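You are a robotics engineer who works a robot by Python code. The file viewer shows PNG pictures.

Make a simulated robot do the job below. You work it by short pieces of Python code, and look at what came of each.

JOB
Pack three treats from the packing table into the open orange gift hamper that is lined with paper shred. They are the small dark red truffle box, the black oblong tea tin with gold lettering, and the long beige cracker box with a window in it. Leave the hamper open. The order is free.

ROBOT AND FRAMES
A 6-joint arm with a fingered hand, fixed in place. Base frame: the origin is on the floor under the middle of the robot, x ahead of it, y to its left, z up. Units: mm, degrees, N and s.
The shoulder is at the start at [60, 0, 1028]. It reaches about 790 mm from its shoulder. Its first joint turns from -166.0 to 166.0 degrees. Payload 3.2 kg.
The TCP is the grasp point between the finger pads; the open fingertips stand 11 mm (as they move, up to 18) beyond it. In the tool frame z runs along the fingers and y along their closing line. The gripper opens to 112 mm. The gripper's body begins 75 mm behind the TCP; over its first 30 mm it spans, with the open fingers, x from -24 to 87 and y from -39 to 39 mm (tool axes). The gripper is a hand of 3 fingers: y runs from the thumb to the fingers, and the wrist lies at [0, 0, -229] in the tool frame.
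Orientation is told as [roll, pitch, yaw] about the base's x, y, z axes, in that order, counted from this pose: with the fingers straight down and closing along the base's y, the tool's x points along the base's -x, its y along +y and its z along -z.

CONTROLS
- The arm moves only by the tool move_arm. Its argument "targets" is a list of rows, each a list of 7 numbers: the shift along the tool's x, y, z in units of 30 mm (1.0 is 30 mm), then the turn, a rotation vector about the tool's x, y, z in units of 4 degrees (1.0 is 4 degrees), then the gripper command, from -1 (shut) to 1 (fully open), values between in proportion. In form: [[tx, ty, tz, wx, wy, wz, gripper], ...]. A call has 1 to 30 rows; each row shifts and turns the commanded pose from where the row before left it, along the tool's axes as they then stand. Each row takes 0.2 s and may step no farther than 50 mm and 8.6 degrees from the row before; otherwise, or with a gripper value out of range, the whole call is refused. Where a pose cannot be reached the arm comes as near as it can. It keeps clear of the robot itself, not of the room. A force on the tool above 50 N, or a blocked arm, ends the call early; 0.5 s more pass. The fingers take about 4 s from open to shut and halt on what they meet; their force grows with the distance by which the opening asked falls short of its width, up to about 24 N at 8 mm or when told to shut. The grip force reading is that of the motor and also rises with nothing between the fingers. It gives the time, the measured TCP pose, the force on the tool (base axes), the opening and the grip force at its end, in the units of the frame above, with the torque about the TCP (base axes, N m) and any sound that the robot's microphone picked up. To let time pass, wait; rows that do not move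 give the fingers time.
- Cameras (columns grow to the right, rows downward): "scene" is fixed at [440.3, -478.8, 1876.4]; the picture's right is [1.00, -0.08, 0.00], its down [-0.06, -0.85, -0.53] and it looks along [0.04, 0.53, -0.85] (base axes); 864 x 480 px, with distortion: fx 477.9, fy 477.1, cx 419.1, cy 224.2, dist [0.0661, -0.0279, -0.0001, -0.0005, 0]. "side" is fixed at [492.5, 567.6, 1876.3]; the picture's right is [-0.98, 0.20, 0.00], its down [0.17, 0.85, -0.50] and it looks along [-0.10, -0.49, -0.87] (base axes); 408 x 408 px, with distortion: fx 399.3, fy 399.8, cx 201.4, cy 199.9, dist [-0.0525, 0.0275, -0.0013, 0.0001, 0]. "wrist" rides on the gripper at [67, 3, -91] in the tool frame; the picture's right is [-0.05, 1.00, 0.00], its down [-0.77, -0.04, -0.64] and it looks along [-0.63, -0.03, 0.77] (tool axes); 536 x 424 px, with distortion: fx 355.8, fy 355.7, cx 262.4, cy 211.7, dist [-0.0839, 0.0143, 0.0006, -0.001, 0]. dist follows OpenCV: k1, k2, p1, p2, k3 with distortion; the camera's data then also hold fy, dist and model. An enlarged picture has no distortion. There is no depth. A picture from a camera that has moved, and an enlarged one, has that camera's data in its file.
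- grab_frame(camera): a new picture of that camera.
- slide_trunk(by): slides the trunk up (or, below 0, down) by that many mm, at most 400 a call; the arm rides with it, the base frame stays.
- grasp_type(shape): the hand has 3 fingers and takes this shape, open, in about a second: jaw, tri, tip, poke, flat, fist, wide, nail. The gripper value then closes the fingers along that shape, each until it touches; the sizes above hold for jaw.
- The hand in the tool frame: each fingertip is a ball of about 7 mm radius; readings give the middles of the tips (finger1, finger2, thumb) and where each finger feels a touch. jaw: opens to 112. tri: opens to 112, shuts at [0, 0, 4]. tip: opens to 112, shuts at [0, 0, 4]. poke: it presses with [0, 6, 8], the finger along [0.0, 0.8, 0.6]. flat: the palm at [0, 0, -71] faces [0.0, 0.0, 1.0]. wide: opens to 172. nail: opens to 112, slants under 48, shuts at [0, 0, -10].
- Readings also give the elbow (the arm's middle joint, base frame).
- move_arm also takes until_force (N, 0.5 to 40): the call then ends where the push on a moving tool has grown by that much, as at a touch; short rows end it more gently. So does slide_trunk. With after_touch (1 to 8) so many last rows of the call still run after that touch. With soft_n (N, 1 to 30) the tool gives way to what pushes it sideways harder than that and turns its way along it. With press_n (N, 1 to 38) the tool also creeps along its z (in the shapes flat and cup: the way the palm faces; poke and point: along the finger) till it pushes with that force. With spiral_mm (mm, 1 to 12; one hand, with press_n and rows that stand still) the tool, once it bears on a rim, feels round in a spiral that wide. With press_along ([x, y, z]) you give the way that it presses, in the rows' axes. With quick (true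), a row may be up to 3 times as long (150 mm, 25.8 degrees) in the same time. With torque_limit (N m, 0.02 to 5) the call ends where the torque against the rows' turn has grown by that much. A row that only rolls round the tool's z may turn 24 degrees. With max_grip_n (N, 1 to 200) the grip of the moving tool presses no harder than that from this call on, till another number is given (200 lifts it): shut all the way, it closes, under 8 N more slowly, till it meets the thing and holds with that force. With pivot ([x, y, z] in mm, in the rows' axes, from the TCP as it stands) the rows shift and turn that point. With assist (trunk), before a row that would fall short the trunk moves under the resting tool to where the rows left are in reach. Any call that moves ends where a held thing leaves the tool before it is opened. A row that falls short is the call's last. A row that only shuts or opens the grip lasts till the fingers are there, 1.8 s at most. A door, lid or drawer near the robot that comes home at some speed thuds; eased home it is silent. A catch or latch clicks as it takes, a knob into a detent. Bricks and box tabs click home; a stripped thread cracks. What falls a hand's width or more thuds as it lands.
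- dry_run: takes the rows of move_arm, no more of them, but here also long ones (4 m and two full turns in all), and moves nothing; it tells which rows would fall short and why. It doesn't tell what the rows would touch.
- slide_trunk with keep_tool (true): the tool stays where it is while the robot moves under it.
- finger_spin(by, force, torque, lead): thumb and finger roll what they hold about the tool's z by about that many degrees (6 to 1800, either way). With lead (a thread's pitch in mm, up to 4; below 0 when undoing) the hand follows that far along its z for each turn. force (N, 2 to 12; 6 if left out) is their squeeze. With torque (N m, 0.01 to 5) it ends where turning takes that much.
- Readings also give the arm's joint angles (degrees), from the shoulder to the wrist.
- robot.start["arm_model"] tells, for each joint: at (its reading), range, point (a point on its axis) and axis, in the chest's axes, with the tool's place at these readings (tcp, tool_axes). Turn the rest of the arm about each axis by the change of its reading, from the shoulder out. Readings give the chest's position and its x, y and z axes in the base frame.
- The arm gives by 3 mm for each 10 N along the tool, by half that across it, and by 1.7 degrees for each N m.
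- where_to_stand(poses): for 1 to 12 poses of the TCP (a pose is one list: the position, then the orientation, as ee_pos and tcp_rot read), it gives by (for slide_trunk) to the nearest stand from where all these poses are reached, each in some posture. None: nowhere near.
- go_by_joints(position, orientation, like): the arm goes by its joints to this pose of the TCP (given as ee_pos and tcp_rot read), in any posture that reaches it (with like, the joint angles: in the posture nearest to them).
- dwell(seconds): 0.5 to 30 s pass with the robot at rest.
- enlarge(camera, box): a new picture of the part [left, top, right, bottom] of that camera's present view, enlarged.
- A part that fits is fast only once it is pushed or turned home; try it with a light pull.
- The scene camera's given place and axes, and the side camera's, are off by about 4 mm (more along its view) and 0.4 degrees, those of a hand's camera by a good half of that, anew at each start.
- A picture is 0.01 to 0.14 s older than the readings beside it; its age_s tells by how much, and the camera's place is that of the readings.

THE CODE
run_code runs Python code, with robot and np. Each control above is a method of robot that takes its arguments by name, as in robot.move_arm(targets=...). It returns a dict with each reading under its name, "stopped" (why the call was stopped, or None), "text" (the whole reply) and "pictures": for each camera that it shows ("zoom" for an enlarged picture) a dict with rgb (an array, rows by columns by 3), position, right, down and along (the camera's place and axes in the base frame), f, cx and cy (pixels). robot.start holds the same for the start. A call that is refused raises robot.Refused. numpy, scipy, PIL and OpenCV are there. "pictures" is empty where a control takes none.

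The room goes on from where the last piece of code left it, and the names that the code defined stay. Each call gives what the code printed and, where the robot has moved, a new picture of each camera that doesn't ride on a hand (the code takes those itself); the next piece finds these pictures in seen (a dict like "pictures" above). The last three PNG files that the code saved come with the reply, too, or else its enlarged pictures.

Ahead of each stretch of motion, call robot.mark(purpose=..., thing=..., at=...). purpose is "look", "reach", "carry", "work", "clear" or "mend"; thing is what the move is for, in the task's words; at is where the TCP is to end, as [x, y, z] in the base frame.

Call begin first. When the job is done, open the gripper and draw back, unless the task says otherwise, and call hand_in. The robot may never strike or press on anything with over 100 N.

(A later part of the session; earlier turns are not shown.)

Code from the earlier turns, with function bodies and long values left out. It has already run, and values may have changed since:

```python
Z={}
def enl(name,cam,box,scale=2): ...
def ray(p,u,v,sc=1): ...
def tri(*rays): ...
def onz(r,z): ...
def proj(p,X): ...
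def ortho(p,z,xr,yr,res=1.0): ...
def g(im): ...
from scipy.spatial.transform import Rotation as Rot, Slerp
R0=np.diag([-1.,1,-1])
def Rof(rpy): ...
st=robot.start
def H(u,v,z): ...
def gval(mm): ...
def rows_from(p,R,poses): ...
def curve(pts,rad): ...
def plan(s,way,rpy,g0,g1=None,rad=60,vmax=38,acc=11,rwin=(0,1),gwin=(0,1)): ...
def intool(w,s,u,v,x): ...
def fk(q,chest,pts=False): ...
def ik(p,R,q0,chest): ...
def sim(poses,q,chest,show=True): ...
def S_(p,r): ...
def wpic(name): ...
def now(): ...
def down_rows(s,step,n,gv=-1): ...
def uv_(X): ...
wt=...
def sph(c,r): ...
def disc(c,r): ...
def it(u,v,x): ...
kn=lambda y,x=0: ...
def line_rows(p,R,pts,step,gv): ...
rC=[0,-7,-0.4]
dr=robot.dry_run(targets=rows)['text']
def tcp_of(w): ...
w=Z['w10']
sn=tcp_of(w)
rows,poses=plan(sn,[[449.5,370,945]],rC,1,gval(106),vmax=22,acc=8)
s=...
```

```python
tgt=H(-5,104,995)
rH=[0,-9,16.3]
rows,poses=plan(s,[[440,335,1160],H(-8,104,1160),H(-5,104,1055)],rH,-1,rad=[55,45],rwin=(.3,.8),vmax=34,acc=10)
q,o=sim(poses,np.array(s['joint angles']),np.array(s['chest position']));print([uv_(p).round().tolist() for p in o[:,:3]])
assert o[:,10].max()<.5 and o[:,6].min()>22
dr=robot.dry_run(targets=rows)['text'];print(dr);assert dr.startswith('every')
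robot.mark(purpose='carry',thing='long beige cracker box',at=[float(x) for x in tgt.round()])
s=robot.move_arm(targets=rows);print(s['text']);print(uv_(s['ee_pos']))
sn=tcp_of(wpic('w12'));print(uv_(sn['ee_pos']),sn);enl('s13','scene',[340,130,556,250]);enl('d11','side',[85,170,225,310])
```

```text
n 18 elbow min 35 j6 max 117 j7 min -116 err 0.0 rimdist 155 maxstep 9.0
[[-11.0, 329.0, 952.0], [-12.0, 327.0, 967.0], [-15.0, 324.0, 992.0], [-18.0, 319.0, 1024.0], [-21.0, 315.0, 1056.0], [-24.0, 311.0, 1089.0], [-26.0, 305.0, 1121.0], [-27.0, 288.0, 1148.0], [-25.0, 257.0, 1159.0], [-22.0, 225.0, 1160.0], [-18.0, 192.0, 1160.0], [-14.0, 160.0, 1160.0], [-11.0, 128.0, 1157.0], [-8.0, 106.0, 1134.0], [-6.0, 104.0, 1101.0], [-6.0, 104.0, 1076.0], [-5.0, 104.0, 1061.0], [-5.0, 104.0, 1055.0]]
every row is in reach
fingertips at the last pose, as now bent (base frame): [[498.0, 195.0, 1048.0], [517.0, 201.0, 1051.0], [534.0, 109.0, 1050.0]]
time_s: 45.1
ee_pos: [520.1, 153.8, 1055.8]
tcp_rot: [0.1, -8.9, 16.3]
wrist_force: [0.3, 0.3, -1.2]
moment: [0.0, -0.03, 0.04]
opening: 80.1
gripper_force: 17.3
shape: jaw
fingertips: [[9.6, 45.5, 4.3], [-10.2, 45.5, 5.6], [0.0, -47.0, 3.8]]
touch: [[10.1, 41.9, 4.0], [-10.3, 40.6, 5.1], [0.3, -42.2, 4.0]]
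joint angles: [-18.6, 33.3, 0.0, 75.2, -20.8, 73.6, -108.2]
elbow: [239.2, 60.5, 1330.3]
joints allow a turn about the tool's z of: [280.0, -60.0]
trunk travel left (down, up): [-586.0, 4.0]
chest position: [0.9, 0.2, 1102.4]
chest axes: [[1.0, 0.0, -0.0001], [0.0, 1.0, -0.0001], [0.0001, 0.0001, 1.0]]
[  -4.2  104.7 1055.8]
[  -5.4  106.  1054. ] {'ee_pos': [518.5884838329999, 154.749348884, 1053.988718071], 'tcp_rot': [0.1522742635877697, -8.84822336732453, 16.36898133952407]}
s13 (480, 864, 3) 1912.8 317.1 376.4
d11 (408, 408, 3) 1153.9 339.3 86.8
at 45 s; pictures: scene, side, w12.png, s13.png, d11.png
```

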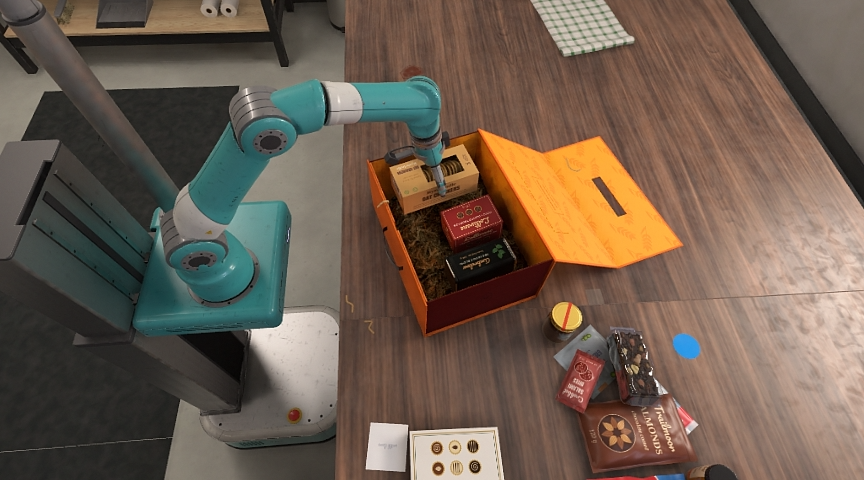

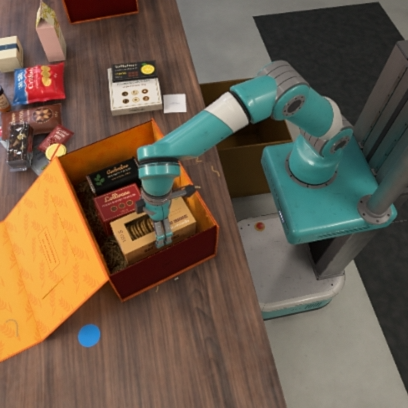

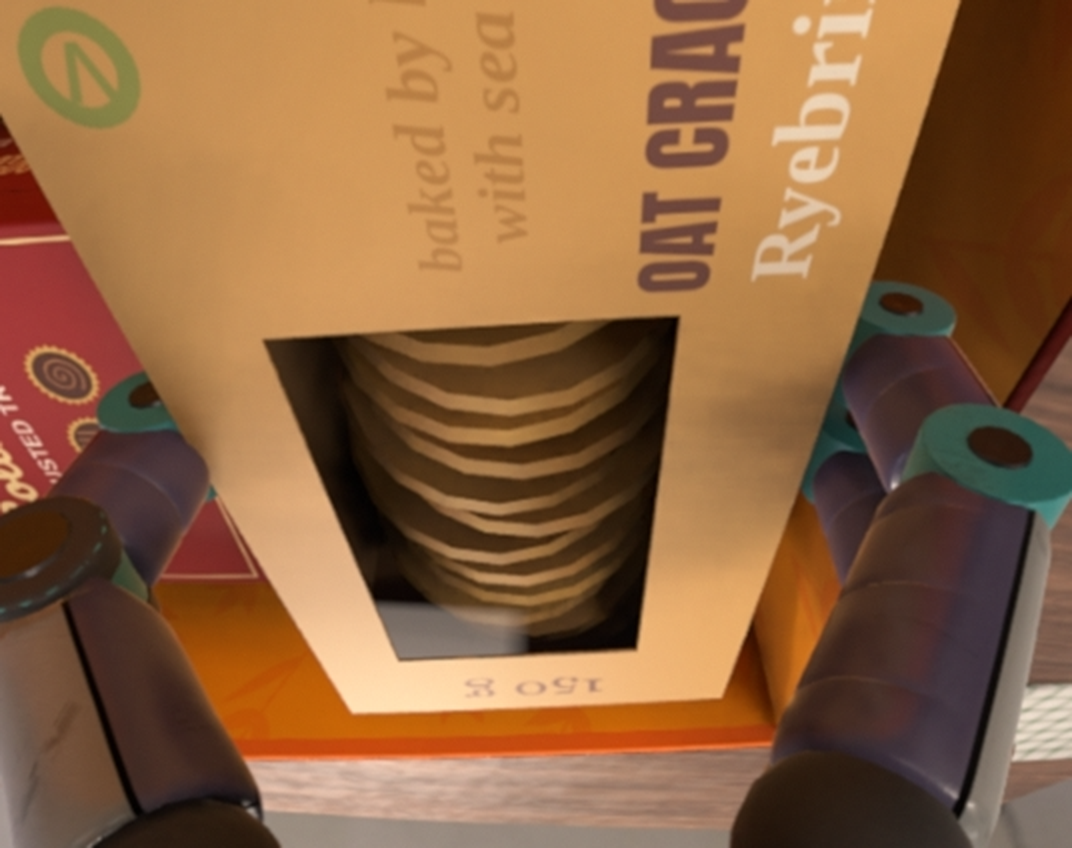

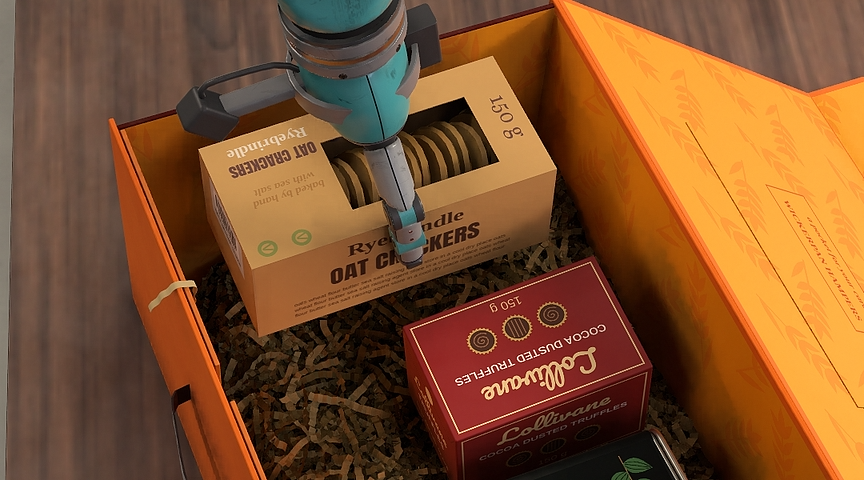

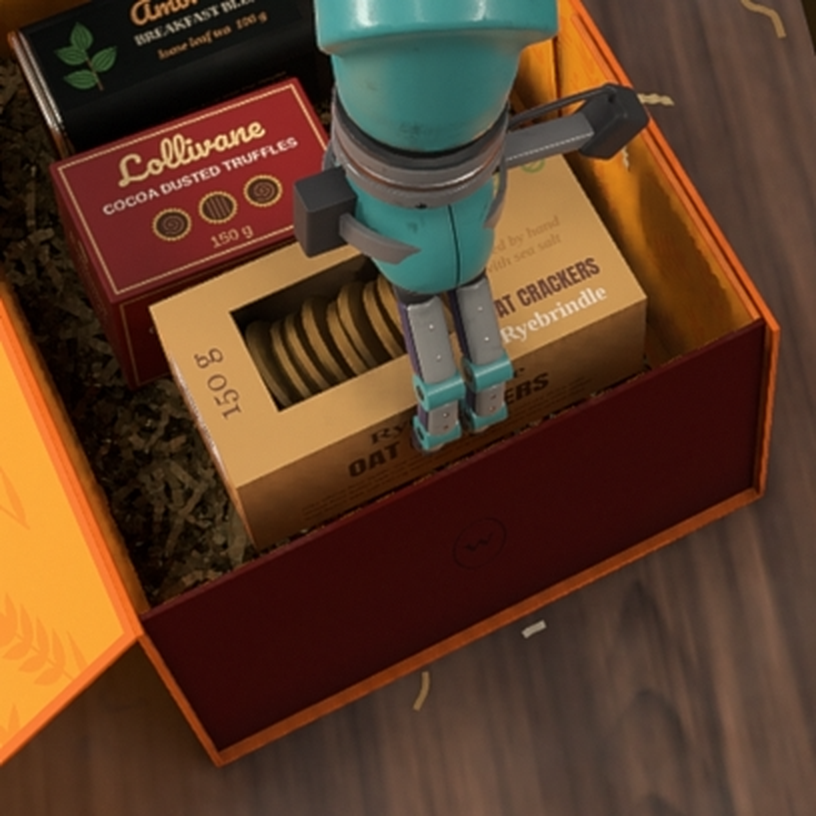

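```python
for a,b in [((198,150),(646,296)),((493,56),(237,487)),((556,170),(149,307))]:
    X,e=tri(ray(Z['s13'],*a),ray(Z['d11'],*b,2));print('cracker',uv_(X),e)
kv=uv_(onz(ray(Z['d11'],440,402,2),1090))[1];wv=uv_(onz(ray(Z['d11'],460,460,2),1070))[1]
cam=uv_(tri(ray(Z['s13'],176,108),ray(Z['d11'],650,115,2))[0])
print('knuckle',kv,'wall',wv,'camera end',cam)
assert wv-kv>4 and cam[0]>-116
rows=line_rows(sn['ee_pos'],Rof(sn['tcp_rot']),[H(-4,105,1044),H(-4,105,979)],5,-1)
s=robot.move_arm(targets=rows,until_force=3);print(s['text']);print(uv_(s['ee_pos']))
wpic('w13');enl('s14','scene',[340,130,556,250]);enl('d12','side',[85,170,225,310])
```

```text
cracker [ -92.   141.8 1073.7] [0.1, 0.1]
cracker [  79.6  143.9 1077.5] [0.3, 0.3]
cracker [  80.5   59.4 1077.7] [0.9, 0.9]
knuckle 153.1 wall 169.3 camera end [-109.9  111.1 1150.5]
time_s: 48.5
ee_pos: [521.1, 152.3, 997.4]
tcp_rot: [0.2, -9.0, 16.3]
wrist_force: [-0.1, 0.0, -0.5]
moment: [0.01, -0.02, 0.02]
opening: 80.0
gripper_force: 17.1
shape: jaw
fingertips: [[9.6, 45.5, 4.3], [-10.2, 45.5, 5.6], [0.0, -47.0, 3.8]]
touch: [[9.7, 42.1, 5.0], [-9.6, 41.3, 4.8], [-0.1, -42.2, 3.5]]
joint angles: [-18.4, 36.7, 0.0, 81.8, -16.7, 61.4, -104.4]
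elbow: [254.9, 61.7, 1320.5]
joints allow a turn about the tool's z of: [270.0, -60.0]
trunk travel left (down, up): [-586.0, 4.0]
chest position: [0.7, 0.2, 1102.4]
chest axes: [[1.0, 0.0, 0.0001], [0.0, 1.0, -0.0001], [-0.0001, 0.0001, 1.0]]
stopped in row 14: the force on the tool changed by as much as was asked; the commanded pose now lies on the row's line, as far along as the tool got
[ -3.6 103.  997.4]
s14 (480, 864, 3) 1912.8 317.1 376.4
d12 (408, 408, 3) 1153.9 339.3 86.8
at 48 s; pictures: scene, side, w13.png, s14.png, d12.png
```

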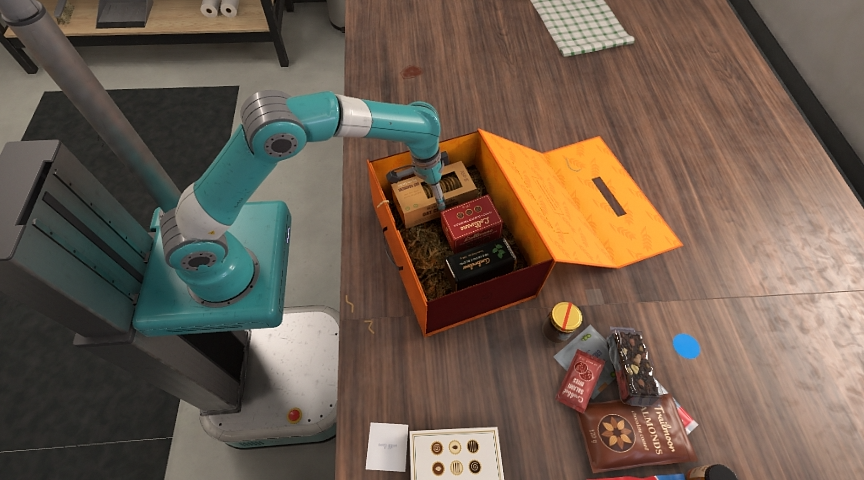

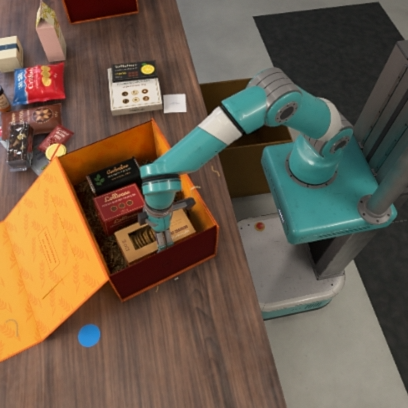

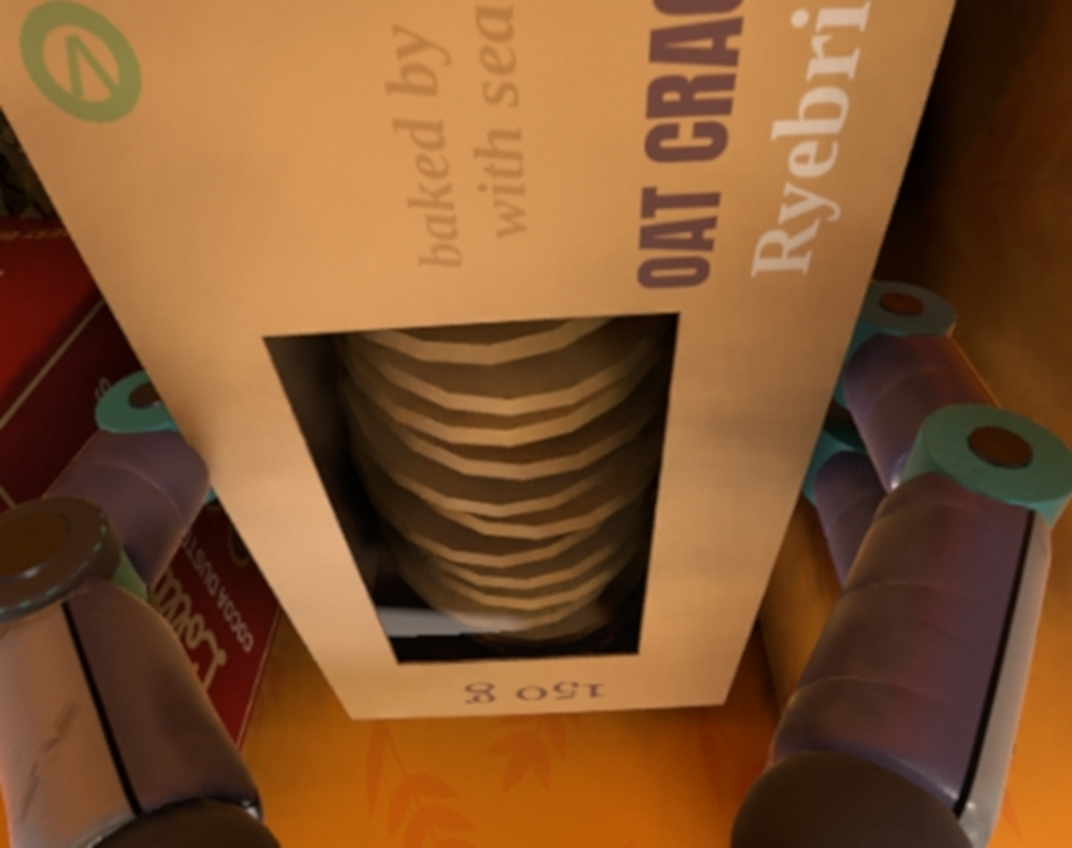

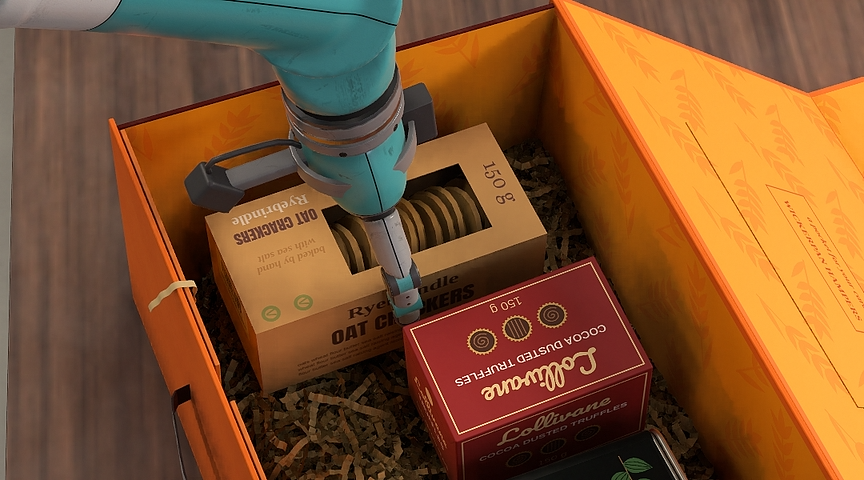

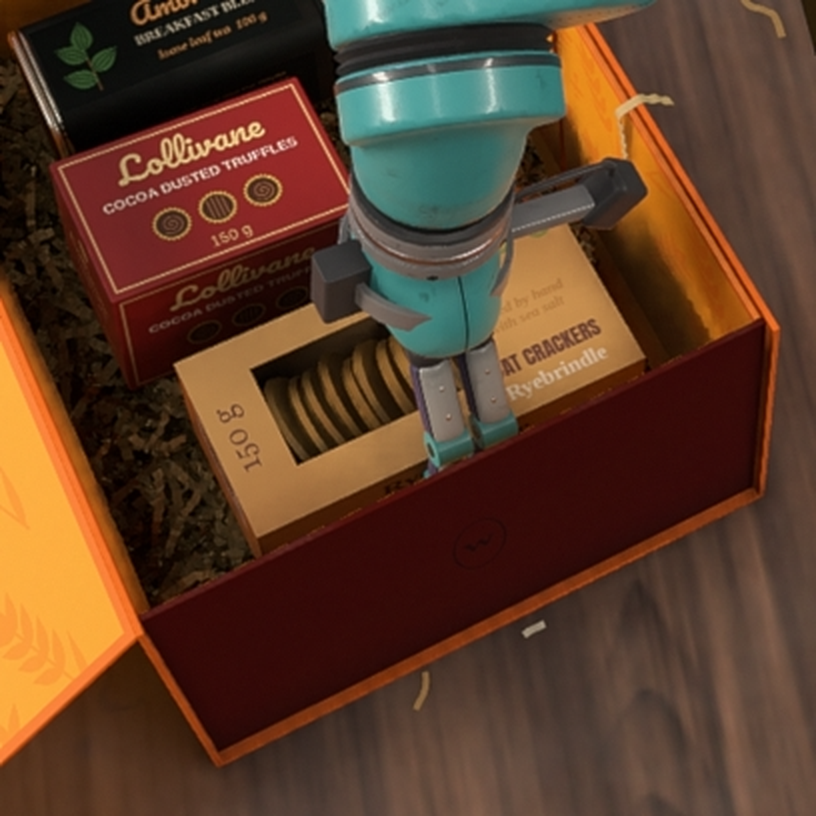

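```python
end=[385,110,1200]
robot.mark(purpose='clear',thing='long beige cracker box',at=end)
s=robot.move_arm(targets=[[0,0,0,0,0,0,gval(96)]]);print(s['text'])
assert s['opening']>90 and s['gripper_force']<2
rows,poses=plan(s,[H(0,104,1150),end],[0,-5,12],gval(96),1,rad=[55],rwin=(.45,1),gwin=(.45,.85),acc=9)
q,o=sim(poses,np.array(s['joint angles']),np.array(s['chest position']));assert o[:,10].max()<.5
s=robot.move_arm(targets=rows);print(s['text'])
enl('s15','scene',[340,120,700,345]);enl('d13','side',[30,105,240,315]);_=wpic('w14')
```

```text
time_s: 49.8
ee_pos: [520.6, 152.4, 997.9]
tcp_rot: [0.1, -9.0, 16.3]
wrist_force: [0.4, 0.1, 0.8]
mean force: [-0.24, -0.31, 0.1]
moment: [0.05, -0.02, 0.04]
opening: 95.8
gripper_force: 0.1
shape: jaw
fingertips: [[9.5, 55.8, 5.2], [-10.2, 54.4, 5.5], [0.1, -55.2, 3.2]]
joint angles: [-18.4, 36.8, 0.0, 81.9, -16.7, 61.2, -104.2]
elbow: [253.4, 62.6, 1320.3]
joints allow a turn about the tool's z of: [270.0, -60.0]
trunk travel left (down, up): [-586.0, 4.0]
chest position: [0.8, 0.2, 1102.4]
chest axes: [[1.0, 0.0, 0.0], [0.0, 1.0, -0.0001], [0.0, 0.0001, 1.0]]
n 12 elbow min 62 j6 max 103 j7 min -116 err 0.0 rimdist 113 maxstep 10.0
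time_s: 52.5
ee_pos: [387.6, 109.5, 1200.4]
tcp_rot: [0.1, -5.0, 12.3]
wrist_force: [0.7, -0.4, -0.6]
moment: [0.0, -0.03, -0.03]
opening: 111.5
gripper_force: 0.0
shape: jaw
fingertips: [[10.1, 62.6, 5.0], [-10.3, 62.7, 5.3], [0.0, -64.3, 3.2]]
joint angles: [-19.1, 5.9, 0.0, 84.0, -32.6, 102.6, -115.1]
elbow: [124.4, 21.4, 1390.8]
joints allow a turn about the tool's z of: [280.0, -50.0]
trunk travel left (down, up): [-586.0, 4.0]
chest position: [0.6, 0.2, 1102.4]
chest axes: [[1.0, 0.0, 0.0002], [0.0, 1.0, -0.0001], [-0.0002, 0.0001, 1.0]]
s15 (480, 864, 3) 1023.2 221.0 222.2
d13 (408, 408, 3) 766.4 333.3 183.8
at 52 s; pictures: scene, side, s15.png, d13.png, w14.png
```

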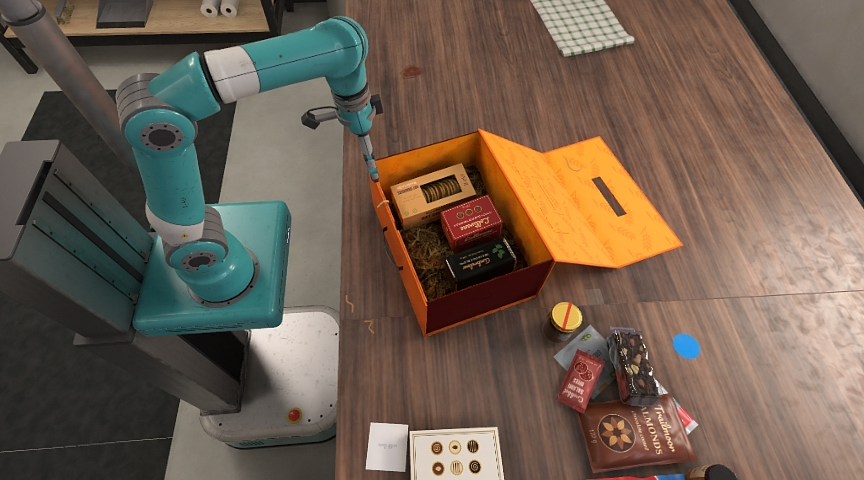

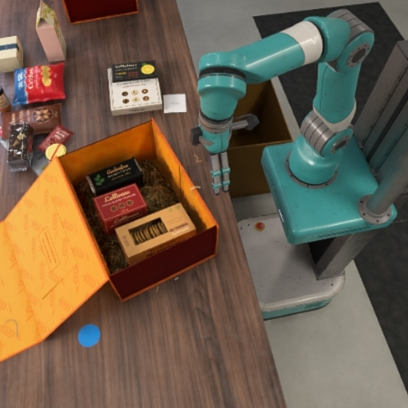

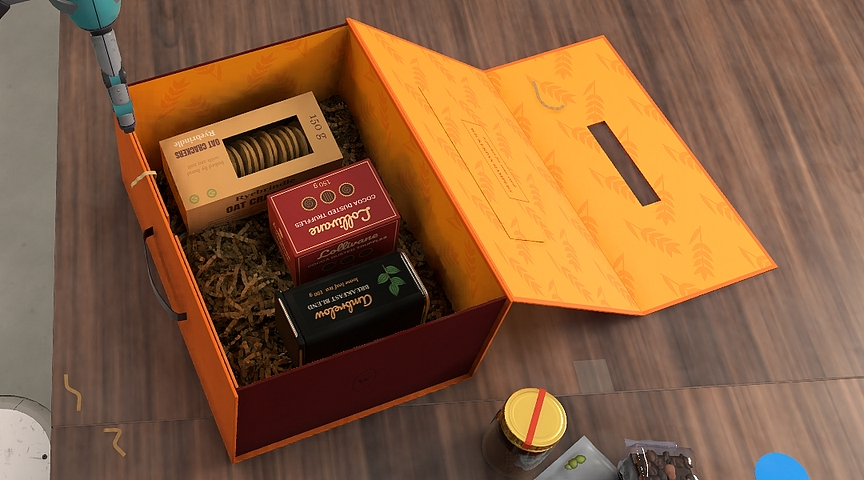

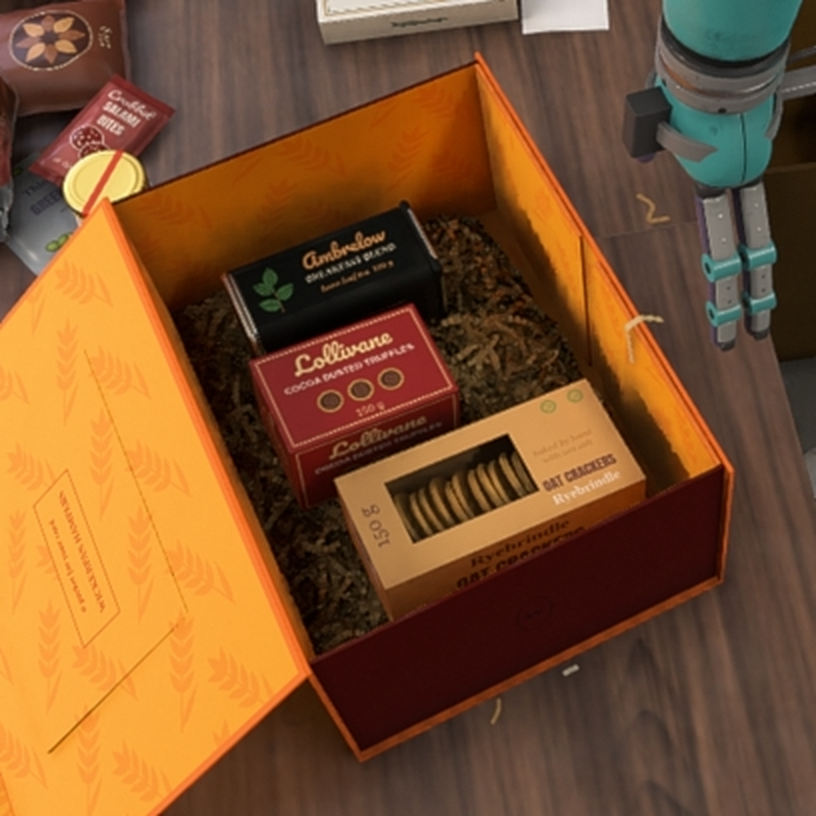

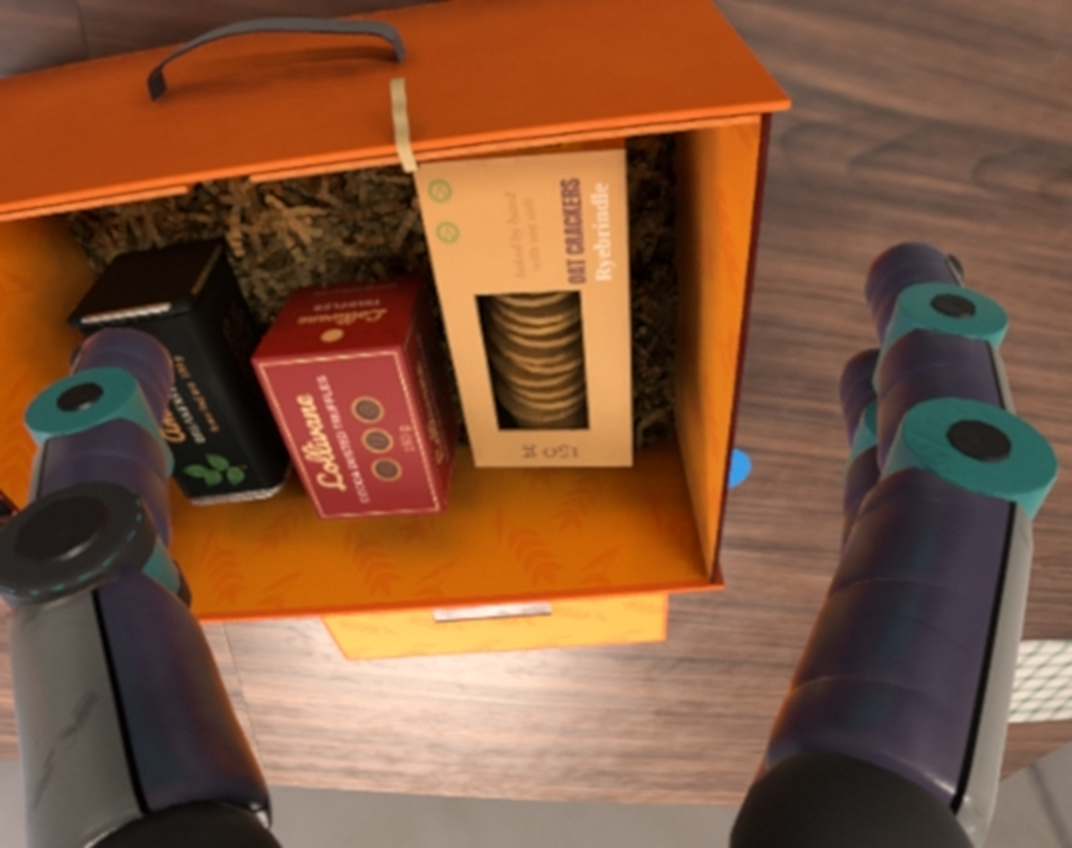

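Request:
hand_in()

```text
Handed in.
```

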